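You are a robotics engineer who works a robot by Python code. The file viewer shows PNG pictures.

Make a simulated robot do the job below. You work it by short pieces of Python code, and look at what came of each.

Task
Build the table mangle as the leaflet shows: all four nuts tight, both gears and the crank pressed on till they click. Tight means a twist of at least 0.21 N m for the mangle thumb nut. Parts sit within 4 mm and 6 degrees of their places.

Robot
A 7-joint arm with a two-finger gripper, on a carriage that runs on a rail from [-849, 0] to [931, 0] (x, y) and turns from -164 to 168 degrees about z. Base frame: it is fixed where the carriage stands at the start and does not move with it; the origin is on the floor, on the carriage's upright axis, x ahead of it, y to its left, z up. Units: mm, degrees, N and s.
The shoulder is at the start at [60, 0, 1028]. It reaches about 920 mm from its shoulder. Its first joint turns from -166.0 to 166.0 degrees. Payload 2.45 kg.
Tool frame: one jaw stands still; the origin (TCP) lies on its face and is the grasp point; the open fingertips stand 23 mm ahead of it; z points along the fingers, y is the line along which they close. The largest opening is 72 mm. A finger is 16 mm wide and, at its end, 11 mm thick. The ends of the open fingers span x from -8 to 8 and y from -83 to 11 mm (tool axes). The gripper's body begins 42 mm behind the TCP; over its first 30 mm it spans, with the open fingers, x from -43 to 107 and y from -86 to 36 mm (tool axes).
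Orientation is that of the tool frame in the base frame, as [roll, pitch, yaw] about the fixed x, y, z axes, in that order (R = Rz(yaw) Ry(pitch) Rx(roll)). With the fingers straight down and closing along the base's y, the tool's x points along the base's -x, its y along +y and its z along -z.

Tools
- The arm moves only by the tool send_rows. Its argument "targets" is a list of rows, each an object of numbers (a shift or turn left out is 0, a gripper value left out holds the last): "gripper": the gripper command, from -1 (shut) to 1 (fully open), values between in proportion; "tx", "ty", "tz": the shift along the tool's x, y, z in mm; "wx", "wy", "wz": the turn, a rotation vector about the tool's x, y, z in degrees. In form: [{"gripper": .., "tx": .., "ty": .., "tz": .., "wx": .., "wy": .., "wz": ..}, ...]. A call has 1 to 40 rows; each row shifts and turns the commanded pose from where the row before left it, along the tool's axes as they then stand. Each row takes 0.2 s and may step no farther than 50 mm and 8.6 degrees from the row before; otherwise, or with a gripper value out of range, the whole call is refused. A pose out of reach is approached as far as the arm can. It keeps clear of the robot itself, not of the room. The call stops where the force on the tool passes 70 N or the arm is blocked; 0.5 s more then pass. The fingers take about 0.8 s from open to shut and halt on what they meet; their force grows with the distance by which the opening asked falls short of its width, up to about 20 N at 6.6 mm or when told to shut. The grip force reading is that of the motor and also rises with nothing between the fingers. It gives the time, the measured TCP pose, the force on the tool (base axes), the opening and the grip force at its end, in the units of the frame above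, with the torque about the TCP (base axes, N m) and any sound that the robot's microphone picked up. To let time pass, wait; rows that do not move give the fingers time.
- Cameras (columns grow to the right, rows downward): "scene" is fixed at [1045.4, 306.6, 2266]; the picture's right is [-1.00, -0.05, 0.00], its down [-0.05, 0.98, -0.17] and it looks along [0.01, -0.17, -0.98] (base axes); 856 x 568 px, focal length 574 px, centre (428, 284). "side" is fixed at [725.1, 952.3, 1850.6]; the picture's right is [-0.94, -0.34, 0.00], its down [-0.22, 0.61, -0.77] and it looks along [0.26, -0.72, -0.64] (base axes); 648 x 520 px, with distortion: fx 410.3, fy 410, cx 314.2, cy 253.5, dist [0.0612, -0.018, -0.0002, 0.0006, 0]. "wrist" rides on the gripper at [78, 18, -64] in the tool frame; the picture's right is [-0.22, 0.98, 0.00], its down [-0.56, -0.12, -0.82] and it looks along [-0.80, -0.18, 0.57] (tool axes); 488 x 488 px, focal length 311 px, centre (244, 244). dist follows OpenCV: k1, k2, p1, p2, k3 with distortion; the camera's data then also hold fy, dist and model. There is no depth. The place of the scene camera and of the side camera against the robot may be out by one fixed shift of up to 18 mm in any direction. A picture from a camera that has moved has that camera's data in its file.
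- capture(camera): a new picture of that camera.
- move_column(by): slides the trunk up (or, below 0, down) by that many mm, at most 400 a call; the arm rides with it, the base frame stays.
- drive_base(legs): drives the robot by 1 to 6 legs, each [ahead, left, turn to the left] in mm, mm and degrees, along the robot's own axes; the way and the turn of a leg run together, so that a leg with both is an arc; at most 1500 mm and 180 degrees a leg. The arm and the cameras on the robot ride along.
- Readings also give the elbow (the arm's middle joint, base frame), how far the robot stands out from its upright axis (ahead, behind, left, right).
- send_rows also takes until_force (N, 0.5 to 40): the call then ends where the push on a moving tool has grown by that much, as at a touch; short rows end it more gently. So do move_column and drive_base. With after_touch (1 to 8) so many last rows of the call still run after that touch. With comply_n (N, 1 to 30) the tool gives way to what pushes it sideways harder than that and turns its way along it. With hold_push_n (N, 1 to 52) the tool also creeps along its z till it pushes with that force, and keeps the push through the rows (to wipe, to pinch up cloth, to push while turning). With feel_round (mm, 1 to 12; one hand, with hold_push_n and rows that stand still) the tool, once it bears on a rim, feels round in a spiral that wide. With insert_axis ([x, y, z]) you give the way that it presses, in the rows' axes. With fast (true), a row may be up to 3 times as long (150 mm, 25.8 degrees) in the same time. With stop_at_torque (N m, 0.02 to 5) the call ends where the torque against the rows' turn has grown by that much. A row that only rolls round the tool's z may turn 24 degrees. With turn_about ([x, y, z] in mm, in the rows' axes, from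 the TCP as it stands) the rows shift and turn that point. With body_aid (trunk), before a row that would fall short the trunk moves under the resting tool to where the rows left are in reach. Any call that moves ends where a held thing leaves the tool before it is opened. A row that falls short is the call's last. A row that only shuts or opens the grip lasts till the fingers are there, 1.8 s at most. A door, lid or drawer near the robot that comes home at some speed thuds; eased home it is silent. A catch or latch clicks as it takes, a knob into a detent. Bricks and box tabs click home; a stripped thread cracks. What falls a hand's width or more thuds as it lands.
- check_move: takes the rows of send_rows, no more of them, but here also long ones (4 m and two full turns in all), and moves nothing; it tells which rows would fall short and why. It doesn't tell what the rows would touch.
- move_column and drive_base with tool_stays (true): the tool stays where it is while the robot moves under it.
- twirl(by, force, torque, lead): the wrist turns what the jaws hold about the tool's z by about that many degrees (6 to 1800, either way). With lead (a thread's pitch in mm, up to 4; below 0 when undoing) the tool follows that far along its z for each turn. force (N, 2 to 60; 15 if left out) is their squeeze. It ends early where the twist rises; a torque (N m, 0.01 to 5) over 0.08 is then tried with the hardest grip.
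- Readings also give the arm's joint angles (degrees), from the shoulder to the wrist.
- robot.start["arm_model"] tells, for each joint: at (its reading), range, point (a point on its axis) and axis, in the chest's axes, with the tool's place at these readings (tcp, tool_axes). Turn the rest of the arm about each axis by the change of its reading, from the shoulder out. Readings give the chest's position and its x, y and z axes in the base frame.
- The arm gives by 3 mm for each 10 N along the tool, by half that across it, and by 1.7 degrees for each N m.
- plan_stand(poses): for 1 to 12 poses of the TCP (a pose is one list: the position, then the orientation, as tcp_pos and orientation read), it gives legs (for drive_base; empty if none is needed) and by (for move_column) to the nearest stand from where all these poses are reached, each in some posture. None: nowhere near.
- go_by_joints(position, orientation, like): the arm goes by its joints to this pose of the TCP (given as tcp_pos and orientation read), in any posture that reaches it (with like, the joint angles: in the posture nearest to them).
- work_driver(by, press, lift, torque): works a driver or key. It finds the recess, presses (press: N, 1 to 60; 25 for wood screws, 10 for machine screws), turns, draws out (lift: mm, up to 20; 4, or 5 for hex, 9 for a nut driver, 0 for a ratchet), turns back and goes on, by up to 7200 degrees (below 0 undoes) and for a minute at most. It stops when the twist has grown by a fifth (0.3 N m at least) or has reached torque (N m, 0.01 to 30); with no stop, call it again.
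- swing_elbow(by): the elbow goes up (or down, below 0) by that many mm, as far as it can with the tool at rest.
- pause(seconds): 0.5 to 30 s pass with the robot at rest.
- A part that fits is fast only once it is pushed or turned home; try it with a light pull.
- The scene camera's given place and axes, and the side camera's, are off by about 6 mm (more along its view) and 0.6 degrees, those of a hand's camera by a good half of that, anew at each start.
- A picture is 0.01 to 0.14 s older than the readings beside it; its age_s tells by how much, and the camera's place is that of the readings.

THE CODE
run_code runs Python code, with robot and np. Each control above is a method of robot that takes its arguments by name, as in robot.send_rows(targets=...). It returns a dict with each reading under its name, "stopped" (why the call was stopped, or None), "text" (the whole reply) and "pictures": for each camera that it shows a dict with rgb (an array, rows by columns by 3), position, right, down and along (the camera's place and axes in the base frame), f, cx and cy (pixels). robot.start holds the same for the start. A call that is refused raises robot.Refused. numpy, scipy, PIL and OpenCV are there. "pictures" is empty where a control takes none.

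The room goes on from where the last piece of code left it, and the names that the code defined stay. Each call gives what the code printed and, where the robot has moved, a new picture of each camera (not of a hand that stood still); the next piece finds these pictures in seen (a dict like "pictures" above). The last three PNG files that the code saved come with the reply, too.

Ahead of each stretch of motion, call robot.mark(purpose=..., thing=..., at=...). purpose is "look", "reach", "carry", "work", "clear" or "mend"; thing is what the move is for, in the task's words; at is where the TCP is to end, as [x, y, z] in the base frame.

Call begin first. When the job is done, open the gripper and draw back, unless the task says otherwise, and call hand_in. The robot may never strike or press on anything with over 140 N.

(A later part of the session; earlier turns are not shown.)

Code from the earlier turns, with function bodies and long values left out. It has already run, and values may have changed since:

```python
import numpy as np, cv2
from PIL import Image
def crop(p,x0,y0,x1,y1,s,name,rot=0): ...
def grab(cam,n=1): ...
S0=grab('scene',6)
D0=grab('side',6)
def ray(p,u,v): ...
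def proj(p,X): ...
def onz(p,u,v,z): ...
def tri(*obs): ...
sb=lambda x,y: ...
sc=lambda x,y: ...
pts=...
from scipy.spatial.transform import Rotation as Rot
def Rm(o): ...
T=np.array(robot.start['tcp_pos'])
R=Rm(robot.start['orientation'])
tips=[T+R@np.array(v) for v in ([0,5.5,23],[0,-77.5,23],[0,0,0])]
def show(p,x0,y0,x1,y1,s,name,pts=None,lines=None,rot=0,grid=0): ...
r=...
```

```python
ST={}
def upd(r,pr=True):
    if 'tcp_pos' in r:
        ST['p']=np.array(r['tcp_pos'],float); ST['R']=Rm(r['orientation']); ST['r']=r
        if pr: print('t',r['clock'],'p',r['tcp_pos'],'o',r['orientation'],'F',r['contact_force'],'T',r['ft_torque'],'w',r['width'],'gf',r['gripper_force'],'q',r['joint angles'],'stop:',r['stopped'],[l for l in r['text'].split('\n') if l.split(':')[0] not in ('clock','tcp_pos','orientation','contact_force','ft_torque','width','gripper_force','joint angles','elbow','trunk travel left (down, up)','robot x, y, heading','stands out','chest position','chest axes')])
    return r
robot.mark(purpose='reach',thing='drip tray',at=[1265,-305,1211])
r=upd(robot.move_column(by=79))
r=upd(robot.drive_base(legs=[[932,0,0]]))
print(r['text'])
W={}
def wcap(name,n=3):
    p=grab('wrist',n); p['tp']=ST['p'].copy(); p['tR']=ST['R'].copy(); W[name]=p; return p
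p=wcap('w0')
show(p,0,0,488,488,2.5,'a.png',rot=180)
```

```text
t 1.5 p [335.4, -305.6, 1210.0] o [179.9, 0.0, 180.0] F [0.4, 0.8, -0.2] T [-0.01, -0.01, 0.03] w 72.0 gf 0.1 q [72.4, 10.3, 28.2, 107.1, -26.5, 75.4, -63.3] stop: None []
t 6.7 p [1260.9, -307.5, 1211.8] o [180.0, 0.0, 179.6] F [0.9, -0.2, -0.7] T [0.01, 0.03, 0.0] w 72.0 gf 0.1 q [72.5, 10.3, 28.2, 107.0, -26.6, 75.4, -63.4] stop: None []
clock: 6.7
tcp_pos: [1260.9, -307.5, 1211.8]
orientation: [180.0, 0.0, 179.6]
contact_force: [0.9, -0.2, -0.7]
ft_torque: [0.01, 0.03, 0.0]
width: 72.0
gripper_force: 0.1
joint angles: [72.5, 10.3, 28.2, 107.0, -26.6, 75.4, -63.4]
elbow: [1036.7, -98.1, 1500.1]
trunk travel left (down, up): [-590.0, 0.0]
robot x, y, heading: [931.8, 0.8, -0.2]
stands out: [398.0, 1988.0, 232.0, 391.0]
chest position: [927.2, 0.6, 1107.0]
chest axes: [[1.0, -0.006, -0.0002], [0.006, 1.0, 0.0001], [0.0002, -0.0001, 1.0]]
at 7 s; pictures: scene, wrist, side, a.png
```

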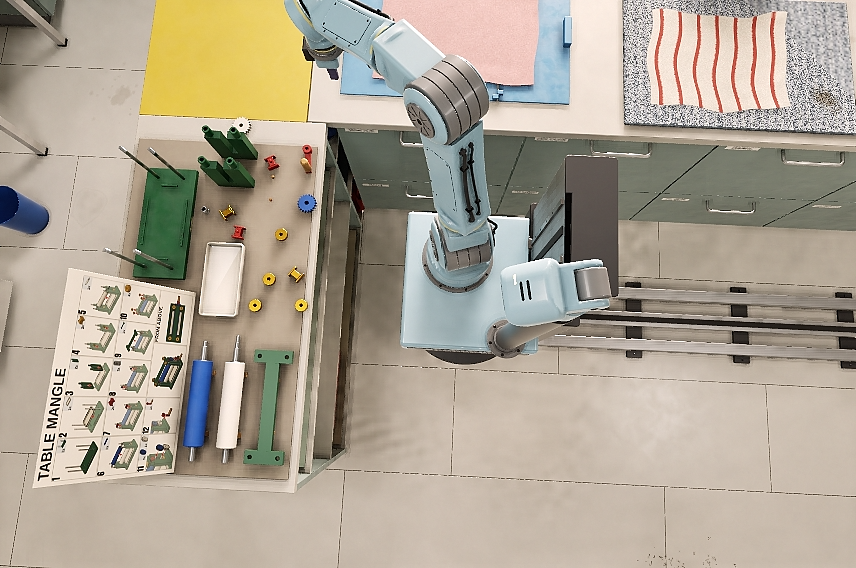

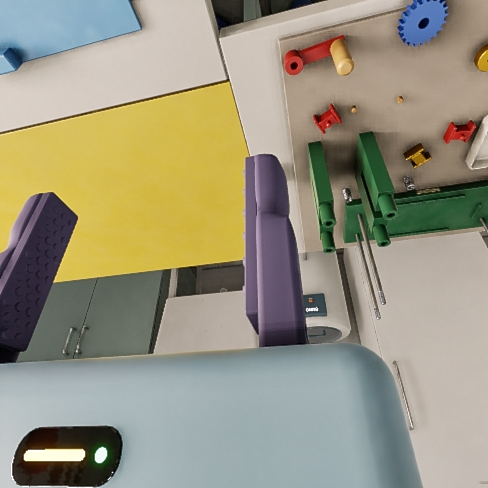

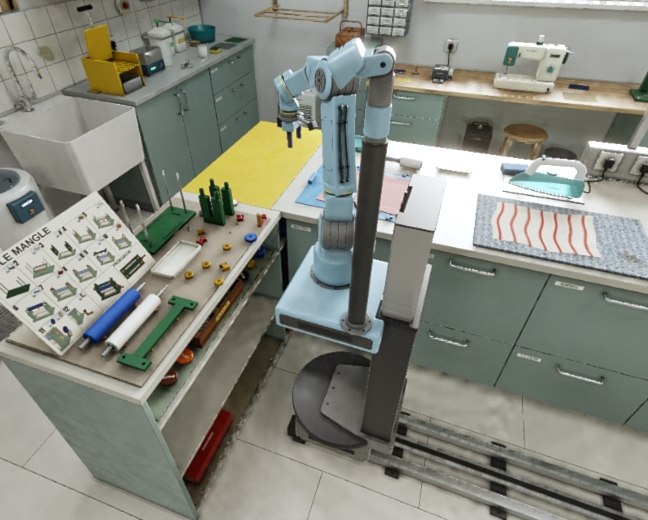

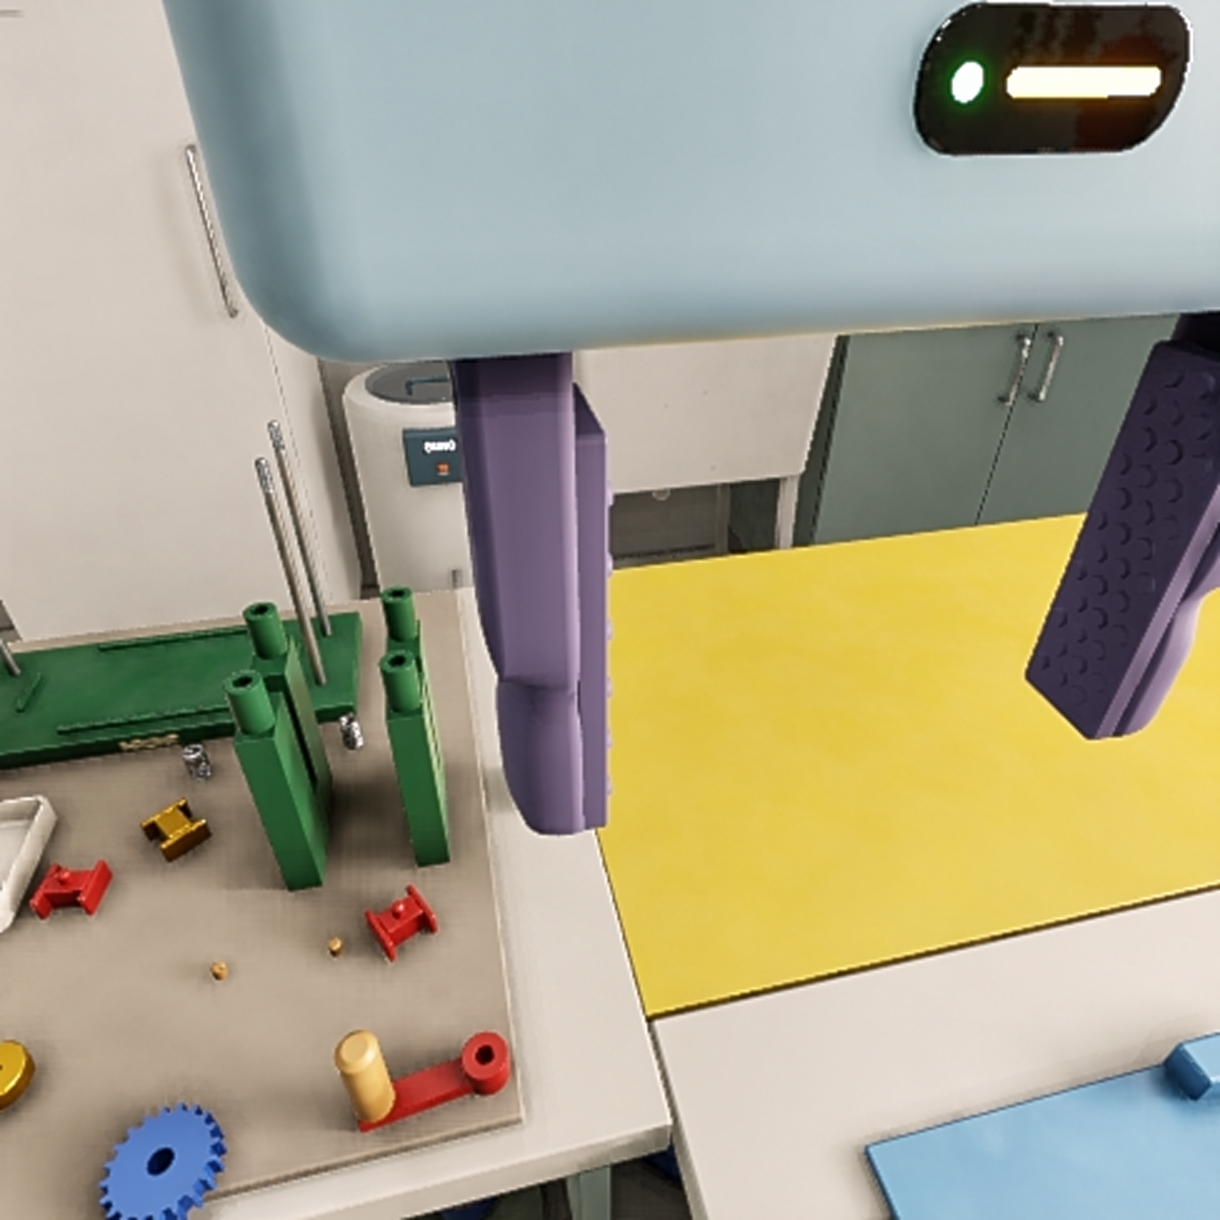

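```python
from scipy.optimize import least_squares
AM=robot.start['arm_model']
_at=np.array(AM['at']);_pt=np.array(AM['point']);_ax=np.array(AM['axis']);_ax/=np.linalg.norm(_ax,axis=1)[:,None];_rg=np.array(AM['range'])
def fk(q,full=False):
    Rr=np.eye(3);t=np.zeros(3);pts=[]
    for i in range(7):
        pts.append(Rr@_pt[i]+t)
        Ri=Rot.from_rotvec(_ax[i]*np.radians(q[i]-_at[i])).as_matrix()
        t=t+Rr@(_pt[i]-Ri@_pt[i]);Rr=Rr@Ri
    C=np.array(ST['r']['chest position']);A=np.array(ST['r']['chest axes']).T
    p=C+A@(Rr@np.array(AM['tcp'])+t);R=A@Rr@np.array(AM['tool_axes']).T
    return (p,R,[C+A@x for x in pts]) if full else (p,R)
def ik(p,R,q0,w=0.02):
    q0=np.clip(np.array(q0,float),_rg[:,0]+.5,_rg[:,1]-.5)
    def f(q):
        pp,RR=fk(q); return np.r_[pp-p,5*np.degrees(Rot.from_matrix(RR@R.T).as_rotvec()),w*(q-q0)]
    s=least_squares(f,q0,bounds=(_rg[:,0],_rg[:,1])); return s.x,np.linalg.norm(s.fun[:6])
print(fk(ST['r']['joint angles'])[0],ST['p'])
Rz=lambda a:Rot.from_euler('z',a,degrees=True).as_matrix()
Ry=lambda a:Rot.from_euler('y',a,degrees=True).as_matrix()
Rx=lambda a:Rot.from_euler('x',a,degrees=True).as_matrix()
R0=np.diag([-1.,1,-1])   # fingers down, camera on robot's side, fixed jaw on +y
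def Rt(yaw=0,tilt=0,spin=0): return Rz(yaw)@Ry(-tilt)@Rz(spin)@R0
def eul(R): return [float(a) for a in Rot.from_matrix(R).as_euler('xyz',degrees=True)]
q=ST['r']['joint angles']
for nm,p_,R_ in [('cheek near cam',[1705,-160,1215],Rt(0,30)),('cheek far cam',[1705,-180,1215],Rt(0,30,180)),('cheek far cam+y',[1705,50,1215],Rt(0,30,180)),('tray',[1660,-55,930],Rt(0,0,90)),('tray',[1660,-55,930],Rt(0,0,-90))]:
    for q0 in ([0,45,0,50,0,60,0],[30,45,30,50,-30,60,-150],[-30,45,-30,50,30,60,150],[0,45,0,50,150,-60,0]):
        s,e=ik(np.array(p_),R_,q0); print(nm,s,round(e,1))
p=W['w0']
show(p,270,0,488,130,5,'a.png',rot=180)
show(p,290,90,488,270,6,'b.png',rot=180)
```

```text
[1259.8 -307.1 1210.8] [1260.9 -307.5 1211.8]
cheek near cam [ 14.3  46.6   0.7  47.7 -10.3  66.6 -35.1] 0.0
cheek near cam [ 15.   46.6   2.6  47.7 -12.1  66.5 -34.3] 0.0
cheek near cam [ 13.7  46.6  -0.9  47.7  -8.9  66.7 -35.7] 0.0
cheek near cam [  33.2   54.7   57.3   47.7  154.6  -75.1 -153.3] 0.0
cheek far cam [  4.   50.5 -33.3  45.2  19.1  74.3 128.4] 0.0
cheek far cam [  44.5   57.8   75.7   65.8  -90.    69.1 -172. ] 50.8
cheek far cam [  3.6  50.7 -34.4  45.2  20.   74.7 127.9] 0.0
cheek far cam [ 31.6  53.3  47.8  45.2 164.  -73.3  20.2] 0.0
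cheek far cam+y [-23.8  48.2 -45.7  55.6  21.3  67.8 146.2] 0.0
cheek far cam+y [  16.2   50.2   52.8   55.7  -71.6   72.7 -172. ] 0.1
cheek far cam+y [-22.1  47.  -40.8  55.6  17.1  66.2 148.7] 0.0
cheek far cam+y [  9.7  45.6  33.8  55.7 164.  -65.8  39. ] 0.0
tray [   9.8   64.2   12.5   58.7  -32.1   68.5 -106.4] 0.0
tray [   9.6   64.1   12.    58.7  -31.5   68.5 -106.6] 0.0
tray [ -10.   111.6 -145.7   59.2   69.3  164.   172. ] 1.4
tray [ 19.   67.9  35.2  58.7 164.  -74.4 125. ] 0.0
tray [ -5.   65.3 -21.8  58.7   3.6  70.3  53.7] 0.0
tray [  -9.3   67.3  -32.6   58.7 -125.5  -73.4  -91.9] 0.0
tray [ -2.2  64.4 -15.2  58.7  -2.9  68.9  57.8] 0.0
tray [ 19.   67.9  35.2  58.7 164.  -74.4 -55. ] 0.0
at 7 s; pictures: a.png, b.png
```

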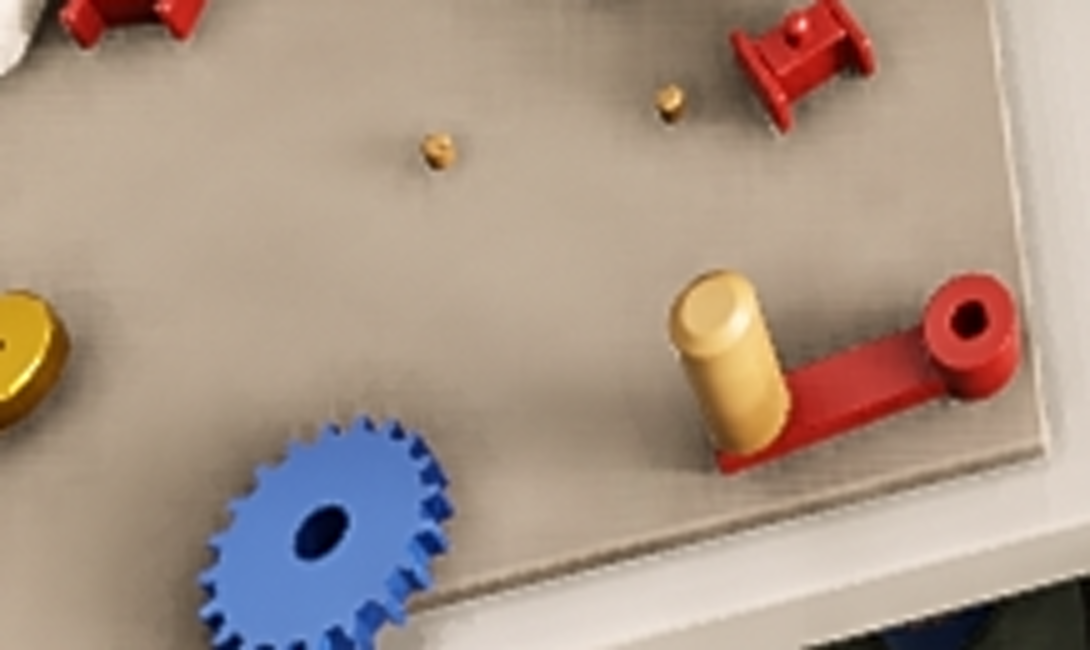

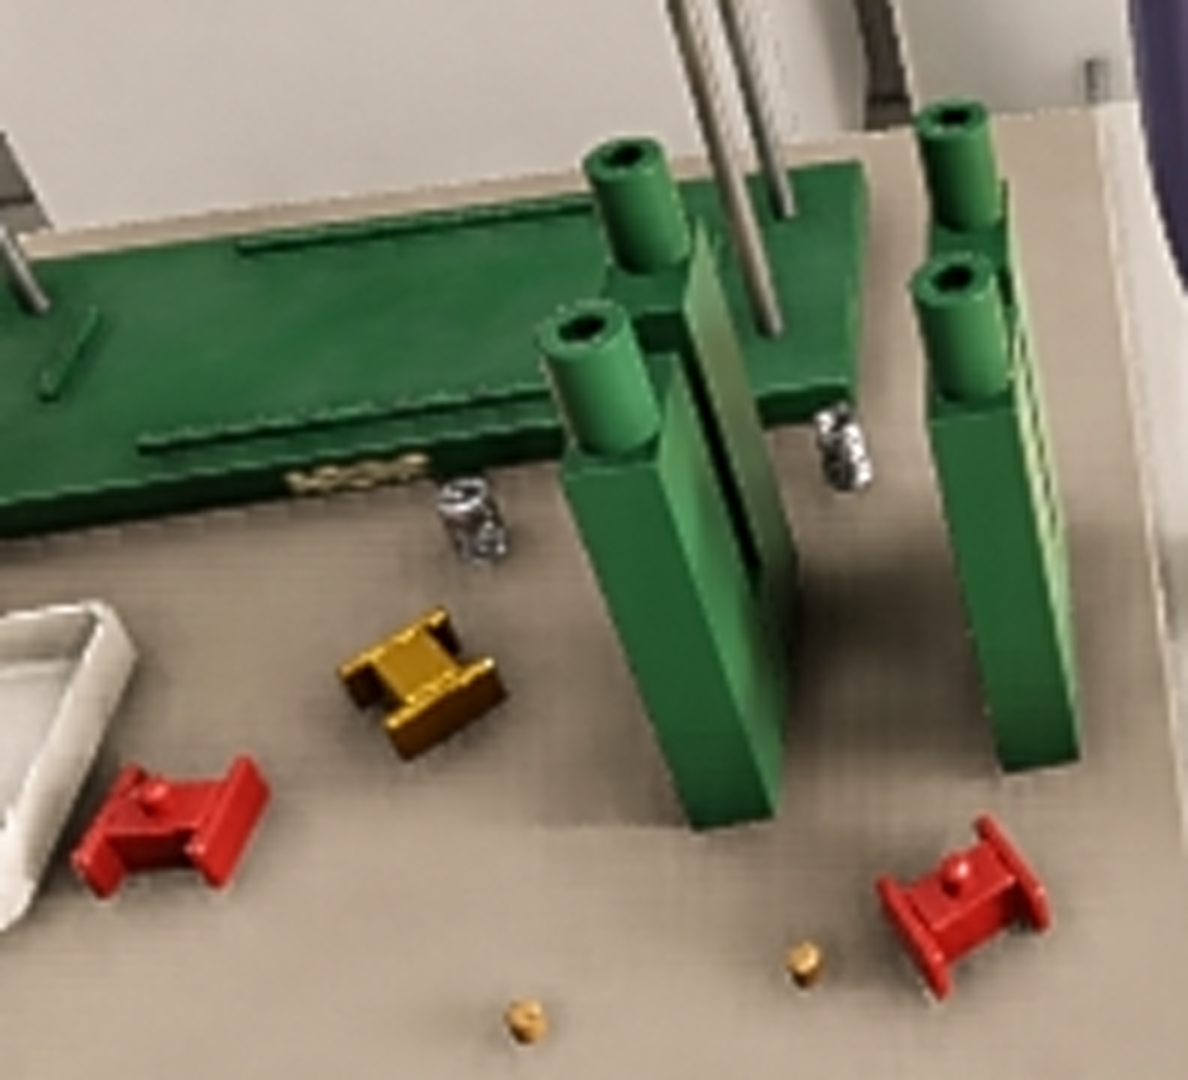

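```python
from scipy.spatial.transform import Slerp
def G(w): return float(np.clip(2*w/72-1,-1,1))
def path(wps,step=42,astep=7.5,rnd=40,p0=None,Rs=None,ease=True):
    # wps: list of (p,R[,width]); corners rounded; returns list of (p,R,width)
    P=[np.array(ST['p'] if p0 is None else p0,float)]+[np.array(w[0],float) for w in wps]
    RR=[ST['R'] if Rs is None else Rs]
    for w in wps: RR.append(RR[-1] if w[1] is None else w[1])
    n=len(wps)
    L=[np.linalg.norm(P[i+1]-P[i]) for i in range(n)]
    A=[np.degrees(Rot.from_matrix(RR[i].T@RR[i+1]).magnitude()) for i in range(n)]
    c=[max(L[i]/step,A[i]/astep,1e-3) for i in range(n)]
    cs=np.r_[0,np.cumsum(c)]
    sl=Slerp(cs,Rot.from_matrix(RR))
    def lin(s): return np.array([np.interp(s,cs,[p[k] for p in P]) for k in range(3)])
    def pos(s):
        for i in range(1,n):
            if L[i-1]<1e-6 or L[i]<1e-6: continue
            d=min(rnd,L[i-1]*.45,L[i]*.45); a=d/L[i-1]*c[i-1]; b=d/L[i]*c[i]
            if d>0 and cs[i]-a<s<cs[i]+b:
                u=(s-cs[i]+a)/(a+b); return (1-u)**2*lin(cs[i]-a)+2*u*(1-u)*P[i]+u*u*lin(cs[i]+b)
        return lin(s)
    N=max(1,int(np.ceil(cs[-1])))
    if ease and cs[-1]>0.6:
        N+=2 if N>2 else 1
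        v=np.ones(N); v[0]=.5; v[-1]=.3
        if N>3: v[-2]=.7
        while v.max()/v.sum()*cs[-1]>1.02: v=np.r_[v[:1],1,v[1:]]
    else: v=np.ones(N)
    ss=np.minimum(np.cumsum(v)/v.sum()*cs[-1],cs[-1])
    out=[]
    for s in ss:
        i=min(np.searchsorted(cs,s-1e-9)-1,n-1); i=max(i,0)
        out.append((pos(s),sl(s).as_matrix(),wps[i][2] if len(wps[i])>2 else None))
    return out,P[0],RR[0]
def rows_of(pts,p,R):
    rows=[]
    for pp,RR,w in pts:
        t=R.T@(pp-p); a=np.degrees(Rot.from_matrix(R.T@RR).as_rotvec())
        d=dict(tx=t[0],ty=t[1],tz=t[2],wx=a[0],wy=a[1],wz=a[2]); d={k:float(round(v,4)) for k,v in d.items()}
        if w is not None: d['gripper']=G(w)
        rows.append(d); p,R=pp,RR
    return rows
def chk(wps,**k):
    rows=rows_of(*path(wps,**k)); r=robot.check_move(targets=rows[:40]); print(len(rows),r['text'])
def go(wps,step=42,astep=7.5,rnd=40,ease=True,tail=0,p0=None,Rs=None,pr=True,**k):
    pts,p,R=path(wps,step,astep,rnd,p0,Rs,ease); rows=rows_of(pts,p,R)+[{} if False else {'tx':0.0}]*tail
    for i in range(0,len(rows),40):
        r=upd(robot.send_rows(targets=rows[i:i+40],**k),pr)
        if r['stopped']: break
    ST['goal']=(pts[-1][0],pts[-1][1])
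    if pr: print('  err',np.round(ST['p']-pts[-1][0],2).tolist(),np.round(np.degrees(Rot.from_matrix(ST['R']@pts[-1][1].T).as_rotvec()),2).tolist())
    return r
def grip(w):
    return upd(robot.send_rows(targets=[{'gripper':G(w)}]))
tgt=[([1440,-40,1110],Rt(0,0,20),40)]
chk(tgt)
robot.mark(purpose='reach',thing='drip tray',at=[1440,-40,1110])
go(tgt)
p=wcap('w1'); show(p,0,0,488,400,2.6,'a.png',rot=180)
```

```text
11 every row is in reach
t 9.3 p [1440.3, -38.8, 1108.7] o [-179.6, 0.0, -160.1] F [-0.5, -0.5, -0.7] T [-0.02, 0.02, 0.0] w 40.2 gf 0.1 q [33.6, 25.1, 38.2, 109.4, -36.1, 60.7, -22.2] stop: None ["joints allow a turn about the tool's z of: [340.0, -170.0]"]
  err [0.3, 1.2, -1.3] [-0.38, -0.14, -0.1]
at 9 s; pictures: scene, wrist, side, a.png
```

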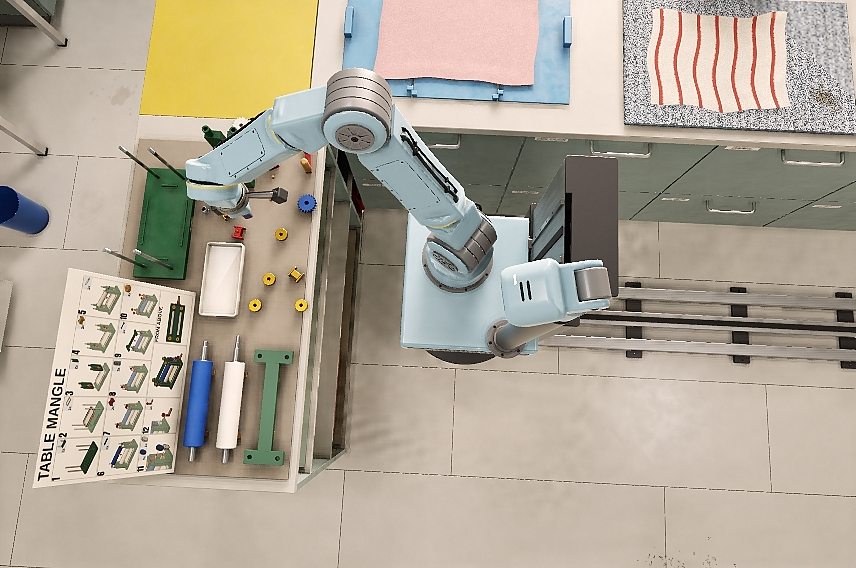

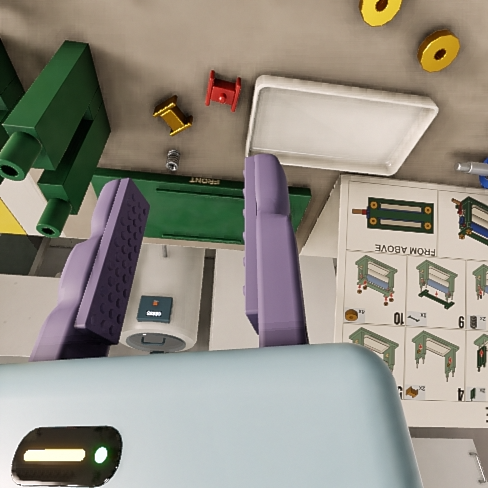

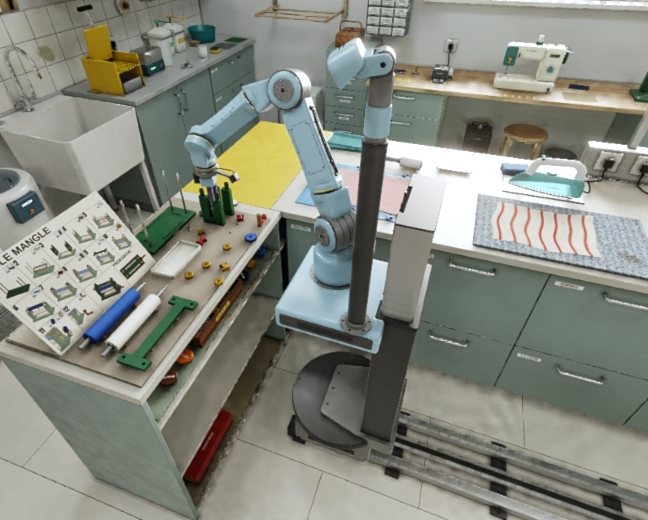

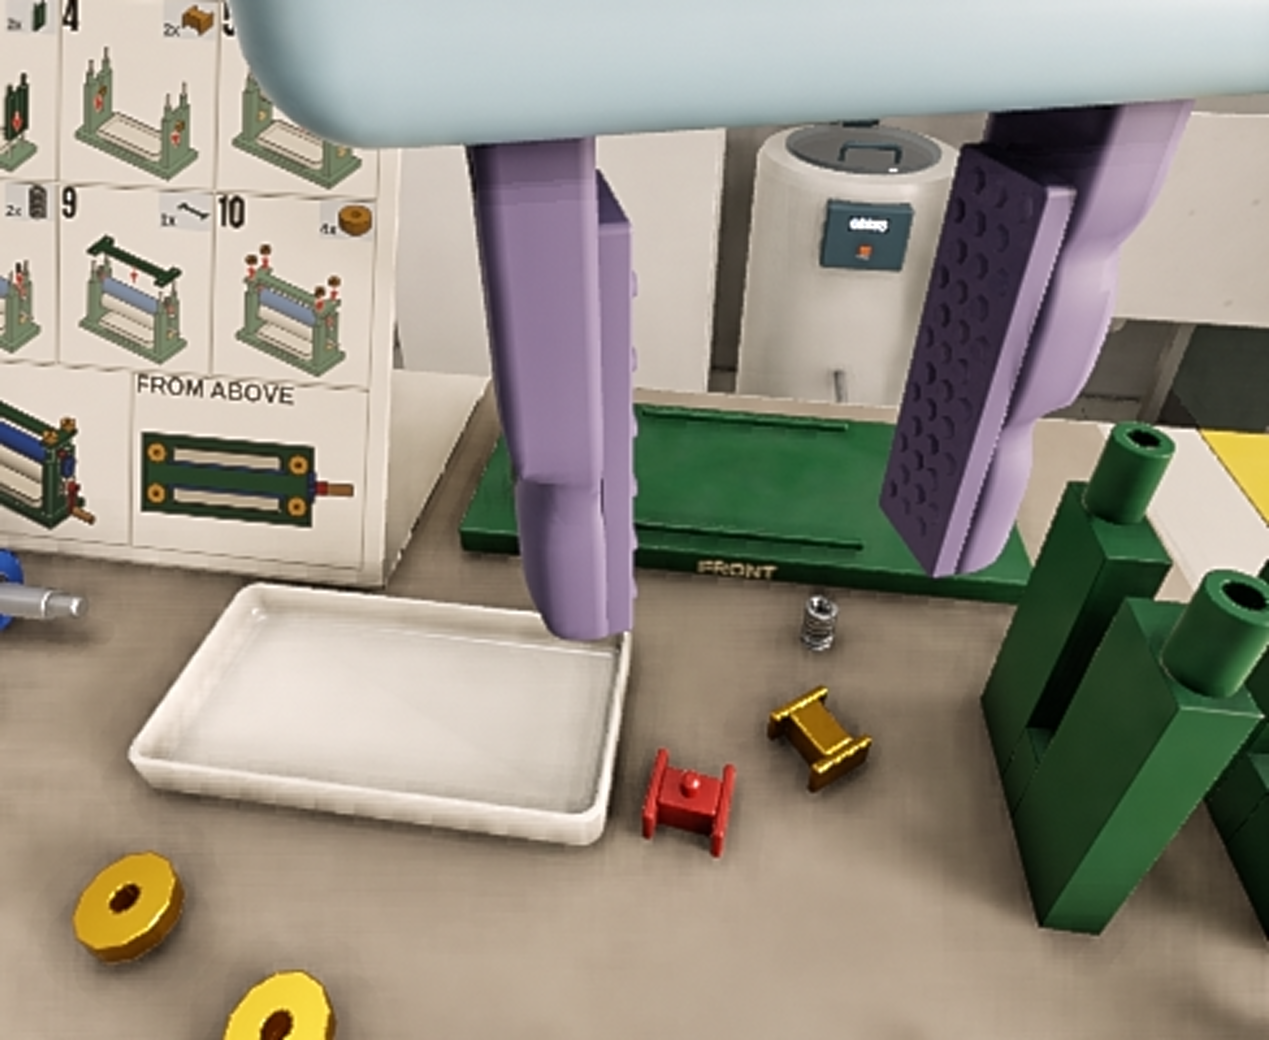

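```python
VW={}
def view(p,x0,y0,x1,y1,s,name,pts=None,lines=None,rot=None,gamma=1.0):
    if isinstance(p,str): p=W[p]
    if rot is None: rot=180 if 'tp' in p else 0
    im=np.asarray(p['rgb']).astype(np.uint8)[y0:y1,x0:x1]
    if gamma!=1: im=(255*(im/255.)**gamma).astype(np.uint8)
    im=np.ascontiguousarray(cv2.resize(im,None,fx=s,fy=s,interpolation=cv2.INTER_CUBIC))
    f=lambda q:(int(round(((q[0]-x0)*s-.5)*16)),int(round(((q[1]-y0)*s-.5)*16)))
    if pts is not None:
        for q in np.atleast_2d(proj(p,pts)):
            a=f(q)
            if abs(a[0])<1e6 and abs(a[1])<1e6:
                cv2.line(im,(a[0]-96,a[1]),(a[0]+96,a[1]),(255,0,255),1,cv2.LINE_AA,4);cv2.line(im,(a[0],a[1]-96),(a[0],a[1]+96),(255,0,255),1,cv2.LINE_AA,4)
    if lines is not None:
        for L in lines:
            Q=np.atleast_2d(proj(p,L))
            for a,b in zip(Q[:-1],Q[1:]):
                if max(abs(a).max(),abs(b).max())<3000: cv2.line(im,f(a),f(b),(255,0,255),1,cv2.LINE_AA,4)
    if rot==180: im=im[::-1,::-1]
    Image.fromarray(np.ascontiguousarray(im)).save(name+'.png'); VW[name]=(p,x0,y0,x1,y1,s,rot)
def pk(name,X,Y):
    p,x0,y0,x1,y1,s,rot=VW[name]
    return (p,x1-X/s,y1-Y/s) if rot==180 else (p,x0+X/s,y0+Y/s)
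view('w1',200,0,488,200,4.5,'a')
view('w1',0,20,260,250,5,'b')
view('w1',330,150,488,430,4.5,'c')
VW['w0b']=(W['w0'],290,90,488,270,6,180); VW['w0a']=(W['w0'],270,0,488,130,5,180)
```

```text
at 9 s; pictures: a.png, b.png, c.png
```

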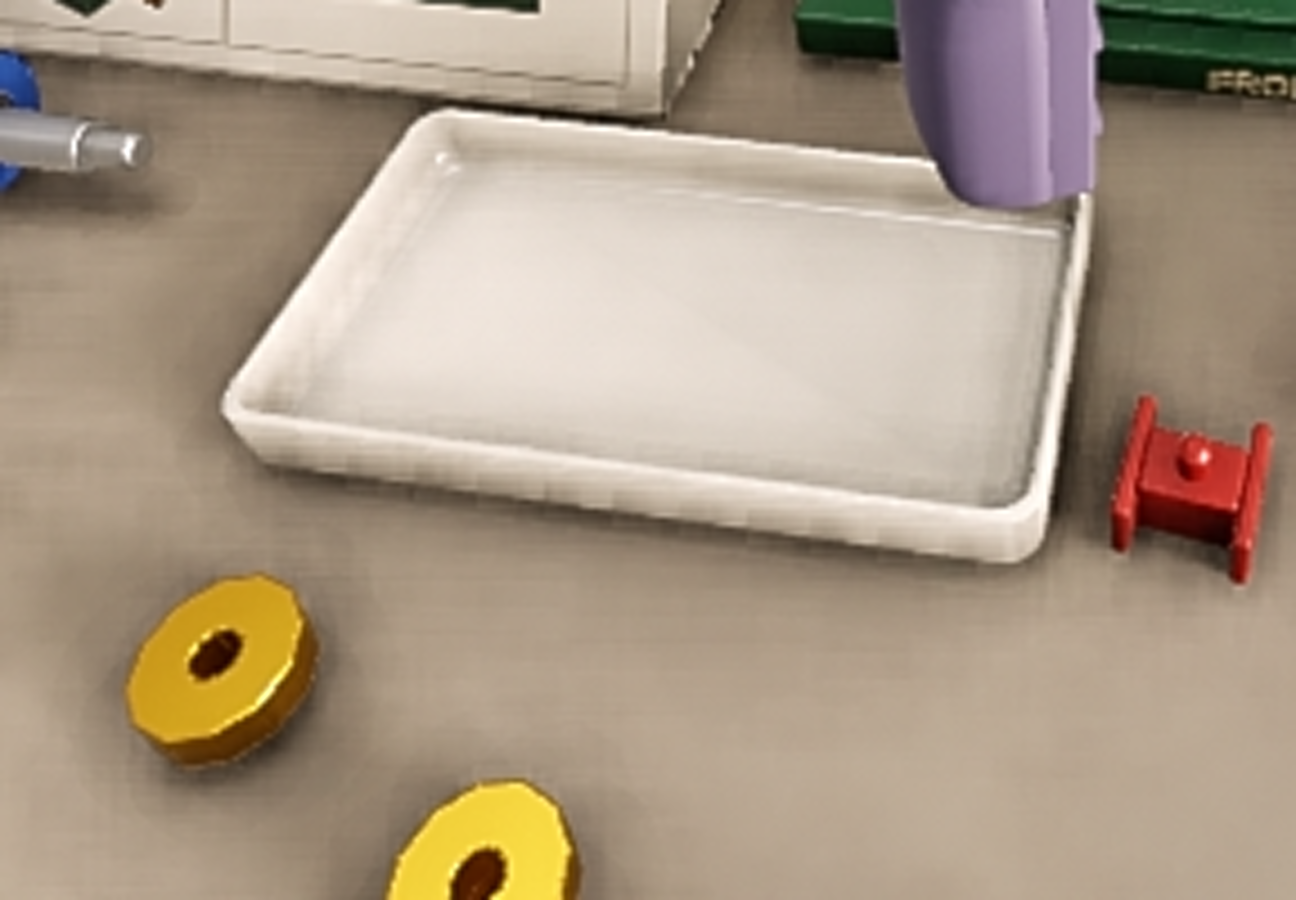

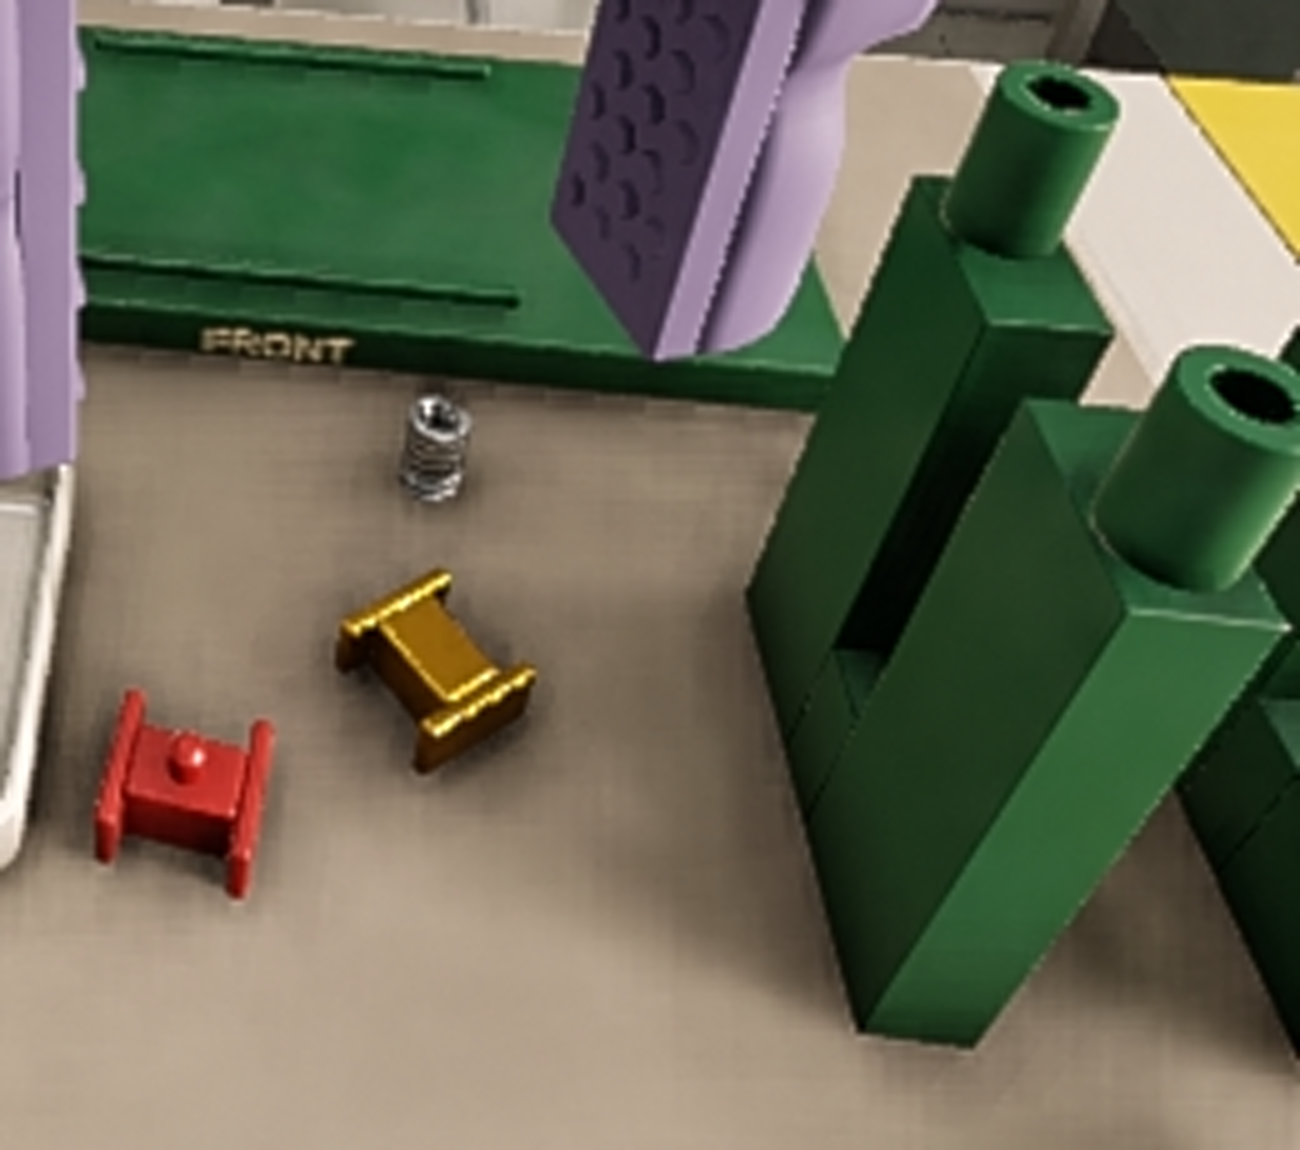

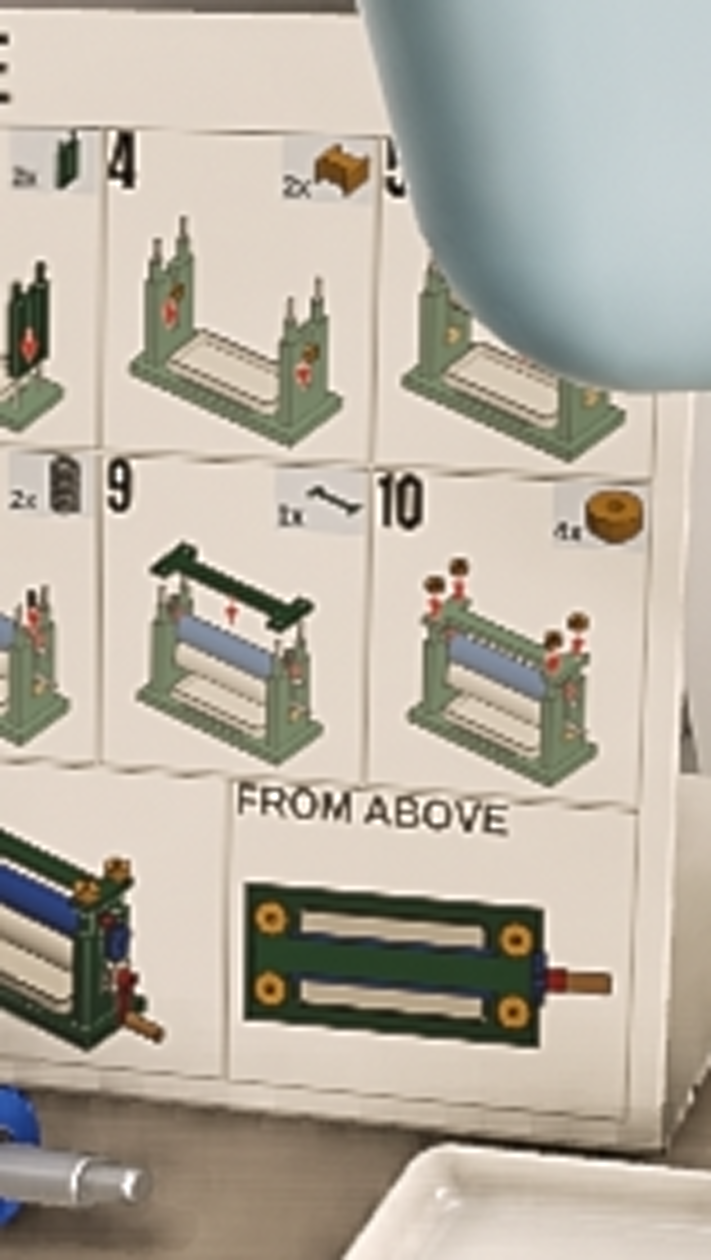

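```python
S0['id']='scene';D0['id']='side'
for k in W: W[k]['id']=k
def he(p):
    R=p['tR'];return R.T@(np.array(p['position'])-p['tp']),R.T@np.stack([p['right'],p['down'],p['along']],1)
for k in W: print(k,np.round(he(W[k])[0],2).tolist(),np.round(he(W[k])[1],4).tolist())
HE0=(np.mean([he(W[k])[0] for k in W],0),Rot.from_matrix([he(W[k])[1] for k in W]).mean().as_matrix())
OBS={}
def ob(name,*o):
    for p,u,v in o: OBS.setdefault(name,{})[p['id']]=(u,v)
for k,(a,b) in pts.items() if False else []: pass
for k,(a,b) in {'r_f-':((127,212),(653,42)),'r_n-':((272,218),(710,53)),'r_f+':((50,722),(484,163)),'r_n+':((203,730),(549,178)),
'rb_f-':((320,365),(688,199)),'rb_n-':((447,372),(742,211)),'rb_n+':((385,820),(600,342)),
'bluegear':((1058,488),(1003,308)),'nut1':((930,646),(907,344)),'nut2':((869,870),(825,415)),'nut3':((799,1000),(756,457)),'nut4':((1030,1000),(875,483)),
'cA_f':((532,272),(805,116)),'cA_n':((673,278),(865,127)),'cB_f':((552,119),(846,78)),'cB_n':((689,126),(904,91)),
'pin1':((878,474),(919,291)),'spring1':((545,518),(755,265)),'handle':((1043,280),(1037,215))}.items(): ob(k,sb(*a),sc(*b))
VW['w0full']=(W['w0'],0,0,488,488,2.5,180)
ob('cA_f',pk('w0b',626,155),pk('b',1057,93)); ob('cA_n',pk('w0b',583,326),pk('b',1254,392))
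ob('cB_f',pk('w0b',955,117)); ob('cB_n',pk('w0b',955,279)); ob('spring1',pk('w0b',463,494),pk('b',439,417))
ob('red1peg',pk('w0b',152,793),pk('b',189,750))
ob('cA_bot_n+',pk('w0b',693,828),pk('b',860,1030)); ob('cA_bot_n-',pk('w0b',773,819),pk('b',973,1047))
ob('cA_sh_n+',pk('w0b',566,476),pk('b',1129,611)); ob('cA_sh_n-',pk('w0b',657,463),pk('b',1288,627))
ob('nut3',pk('a',215,654)); ob('nut2',pk('a',478,877)); ob('bluegear',pk('w0a',321,532)); ob('handle',pk('w0a',710,312)); ob('pin1',pk('w0a',437,146))
ob('rb_n-',pk('w0b',772,330)); ob('rb_f-',pk('w0b',787,214)); ob('rb_n+',pk('w0b',40,307))
ob('r_n-',pk('w0full',262,461)); ob('r_f-',pk('w0full',274,424))
ob('crankhub',pk('w0a',969,319),sb(1059,216))
FING=[(pk('b',552,217)[1:],[-8,-40.2,23]),(pk('b',655,361)[1:],[8,-40.2,23]),(pk('w0full',1027,680)[1:],[-8,-72,23]),(pk('w0full',1094,738)[1:],[8,-72,23]),(pk('b',73,464)[1:],[8,0,23])]
RAW={'scene':dict(S0),'side':dict(D0)}
def setcam(p,pos,M):
    p['position']=pos;p['right'],p['down'],p['along']=M[:,0],M[:,1],M[:,2];return p
def cam_of(cid,x):
    if cid in RAW:
        o=6 if cid=='scene' else 12; r=RAW[cid]
        M=Rot.from_rotvec(np.radians(x[o+3:o+6])).as_matrix()@np.stack([r['right'],r['down'],r['along']],1)
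        return setcam(dict(r),np.array(r['position'])+x[o:o+3]+x[18:21],M)
    t=HE0[0]+x[0:3];M=Rot.from_rotvec(np.radians(x[3:6])).as_matrix()@HE0[1]
    if cid=='tool': return setcam(dict(f=311.3,cx=244,cy=244),t,M)
    w=W[cid];return setcam(dict(f=w['f'],cx=w['cx'],cy=w['cy']),w['tp']+w['tR']@t,w['tR']@M)
CAL=np.zeros(21);PT={}
for uv,X in FING: print(np.array(uv),proj(cam_of('tool',CAL),X))
def BA(fw=0.5,pr=True):
    global CAL
    names=[n for n in OBS if len(OBS[n])>=2]
    X0=[tri(*[(cam_of(c,CAL),*uv) for c,uv in OBS[n].items()])[0] for n in names]
    by={}
    for i,n in enumerate(names):
        for c,uv in OBS[n].items(): by.setdefault(c,[]).append((i,uv))
    sig=np.r_[[2.5]*3,[.3]*3,[5]*3,[.45]*3,[5]*3,[.45]*3,[10]*3]
    def res(z,det=False):
        x=z[:21];X=z[21:].reshape(-1,3);out=[x/sig];dd={}
        for c,l in by.items():
            e=np.atleast_2d(proj(cam_of(c,x),X[[i for i,_ in l]]))-np.array([uv for _,uv in l]); out.append(e.ravel()/(0.5 if c in RAW else 0.45))
            if det:
                for (i,_),ee in zip(l,e): dd.setdefault(names[i],{})[c]=np.round(ee,1).tolist()
        out.append((proj(cam_of('tool',x),[X_ for _,X_ in FING])-np.array([uv for uv,_ in FING])).ravel()*fw)
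        return dd if det else np.concatenate(out)
    s=least_squares(res,np.r_[CAL,np.ravel(X0)],loss='soft_l1',f_scale=2)
    CAL=s.x[:21]; dd=res(s.x,True); cov=np.linalg.inv(s.jac.T@s.jac)
    for n,X in zip(names,s.x[21:].reshape(-1,3)):
        PT[n]=X
        if pr is True or (pr and n in pr): print(n,X,{c:e for c,e in dd[n].items() if max(map(abs,e))>0.7})
    print('cal',np.round(CAL,2).tolist(),'sd',np.round(np.sqrt(np.diag(cov))[:6],2).tolist(),'cost',round(s.cost,1),len(s.fun))
    for k in W: W[k].update({a:b for a,b in cam_of(k,CAL).items()})
    for p in (S0,D0): c=cam_of(p['id'],CAL); p.update({a:c[a] for a in('position','right','down','along')})
BA(fw=0.01)
for uv,X in FING: print(np.array(uv),proj(cam_of('tool',CAL),X))
BA(fw=0.5,pr=['cA_n','r_n-','cA_bot_n+'])
for uv,X in FING: print(np.array(uv),proj(cam_of('tool',CAL),X))
```

```text
w0 [77.93, 18.16, -64.1] [[-0.2173, -0.5612, -0.7987], [0.9761, -0.1238, -0.1786], [0.0013, -0.8184, 0.5746]]
w1 [78.23, 17.88, -63.23] [[-0.2166, -0.5586, -0.8006], [0.9763, -0.1257, -0.1764], [-0.0021, -0.8198, 0.5725]]
[149.6 206.6] [151.8 206.5]
[129.  177.8] [132.3 178.3]
[ 77.2 216. ] [ 83.8 217.2]
[ 50.4 192.8] [ 58.1 191.5]
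[245.4 157.2] [237.1 159.7]
r_f- [1738.4 -179.7 1071.8] {'side': [-0.8, -0.3]}
r_n- [1674.4 -179.7 1072.2] {}
r_f+ [1738.7   50.7 1073.5] {}
r_n+ [1673.2   51.4 1073.8] {}
rb_f- [1740.2 -178.9  889.3] {'side': [0.8, 0.5]}
rb_n- [1676.1 -178.3  890. ] {'side': [0.8, 0.5]}
rb_n+ [1692.4   38.1  883.2] {'scene': [-4.2, -5.3], 'w0': [0.4, -18.2]}
bluegear [1364.6 -131.4  885.7] {}
nut1 [1420.1  -47.1  889.2] {}
nut2 [1438.8   65.1  888.2] {}
nut3 [1465.5  130.9  888.4] {'scene': [0.8, 0.0]}
nut4 [1355.6  125.9  889.1] {}
cA_f [1579.8 -178.8 1023.1] {}
cA_n [1515.4 -178.6 1024.1] {}
cB_f [1579.4 -254.2 1023.3] {}
cB_n [1516.1 -253.6 1022.7] {}
pin1 [1458.2 -137.5  877.7] {}
spring1 [1613.7 -101.   895.9] {}
handle [1368.1 -221.3  933.1] {}
red1peg [1524.3  -49.4  897.7] {}
cA_bot_n+ [1501.2 -168.9  876.8] {}
cA_bot_n- [1501.1 -187.7  876.1] {}
cA_sh_n+ [1502.9 -169.6  994.8] {}
cA_sh_n- [1502.  -188.2  996. ] {}
crankhub [1374.5 -272.9  892. ] {}
cal [-2.35, 0.25, -0.45, 0.19, 0.09, 0.13, -3.99, -0.02, -2.86, -0.24, -0.26, -0.27, 2.47, 0.76, 0.97, -0.09, 0.1, -0.08, -5.46, 2.98, -7.63] sd [2.52, 2.28, 2.46, 0.18, 0.2, 0.2] cost 124.6 167
[149.6 206.6] [150.2 202.1]
[129.  177.8] [130.2 173.1]
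[ 77.2 216. ] [ 81.7 213.1]
[ 50.4 192.8] [ 55.5 186.6]
[245.4 157.2] [236.2 153.9]
r_n- [1679.  -181.4 1066.4] {}
cA_n [1519.4 -180.4 1018. ] {}
cA_bot_n+ [1505.3 -170.6  870.2] {}
cal [-4.97, -2.32, 5.03, 0.13, 0.05, 0.11, -3.55, -0.4, -2.99, -0.24, -0.29, -0.26, 2.29, 1.27, 0.79, -0.02, 0.1, -0.06, -4.6, 3.5, -9.16] sd [1.05, 1.01, 1.3, 0.18, 0.19, 0.16] cost 130.9 167
[149.6 206.6] [150.3 207. ]
[129.  177.8] [129.3 177. ]
[ 77.2 216. ] [ 78.7 218.3]
[ 50.4 192.8] [ 50.8 191.1]
[245.4 157.2] [241.2 157. ]
at 9 s; pictures: none, as the robot has not moved
```

```python
r=robot.capture(camera='wrist'); print(r.keys()); print(r['text'])
ps=robot.start['pictures']['wrist']; Rs_=Rm(robot.start['orientation']); 
print(np.round(Rs_.T@(ps['position']-np.array(robot.start['tcp_pos'])),2).tolist(),np.round(Rs_.T@np.stack([ps['right'],ps['down'],ps['along']],1),4).tolist())
pw=r['pictures']['wrist']; print({k:(np.round(v,4).tolist() if k!='rgb' else 0) for k,v in pw.items()})
pw=seen['wrist']; print({k:(np.round(v,4).tolist() if k!='rgb' else 0) for k,v in pw.items()})
```

```text
dict_keys(['stopped', 'text', 'taken', 'pictures'])
taken
[77.7, 17.91, -63.97] [[-0.2191, -0.5609, -0.7984], [0.9757, -0.1248, -0.18], [0.0013, -0.8185, 0.5746]]
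{'position': [1360.5, -48.2, 1171.8], 'right': [-0.1286, 0.9917, -0.0047], 'down': [0.5661, 0.0773, 0.8207], 'along': [0.8142, 0.1029, -0.5713], 'f': 311.3, 'cx': 244.0, 'cy': 244.0, 'age_s': 0.048, 'rgb': 0}
{'position': [1360.5, -48.2, 1171.8], 'right': [-0.1286, 0.9917, -0.0047], 'down': [0.5661, 0.0773, 0.8207], 'along': [0.8142, 0.1029, -0.5713], 'f': 311.3, 'cx': 244.0, 'cy': 244.0, 'age_s': 0.048, 'rgb': 0}
at 9 s; pictures: none, as the robot has not moved
```

```python
upd(robot.pause(seconds=0.5))
pw=robot.capture(camera='wrist')['pictures']['wrist']; print(pw['position'],np.round(pw['along'],4).tolist())
print(np.round(ST['R'].T@(pw['position']-ST['p']),2).tolist(),np.round(ST['R'].T@np.stack([pw['right'],pw['down'],pw['along']],1),4).tolist())
```

```text
t 9.8 p [1440.3, -39.2, 1108.9] o [-179.7, 0.1, -160.1] F [0.0, 0.3, 0.0] T [-0.03, 0.03, 0.0] w 40.2 gf 0.1 q [33.7, 25.1, 38.3, 109.4, -36.1, 60.7, -22.3] stop: None ['mean force: [-0.06, -0.09, -0.02]']
[1360.4  -48.6 1171.9] [0.8146, 0.1026, -0.5708]
[78.22, 18.03, -63.23] [[-0.2174, -0.5593, -0.7999], [0.9761, -0.1252, -0.1778], [-0.0006, -0.8195, 0.5731]]
at 10 s; pictures: scene, wrist, side
```

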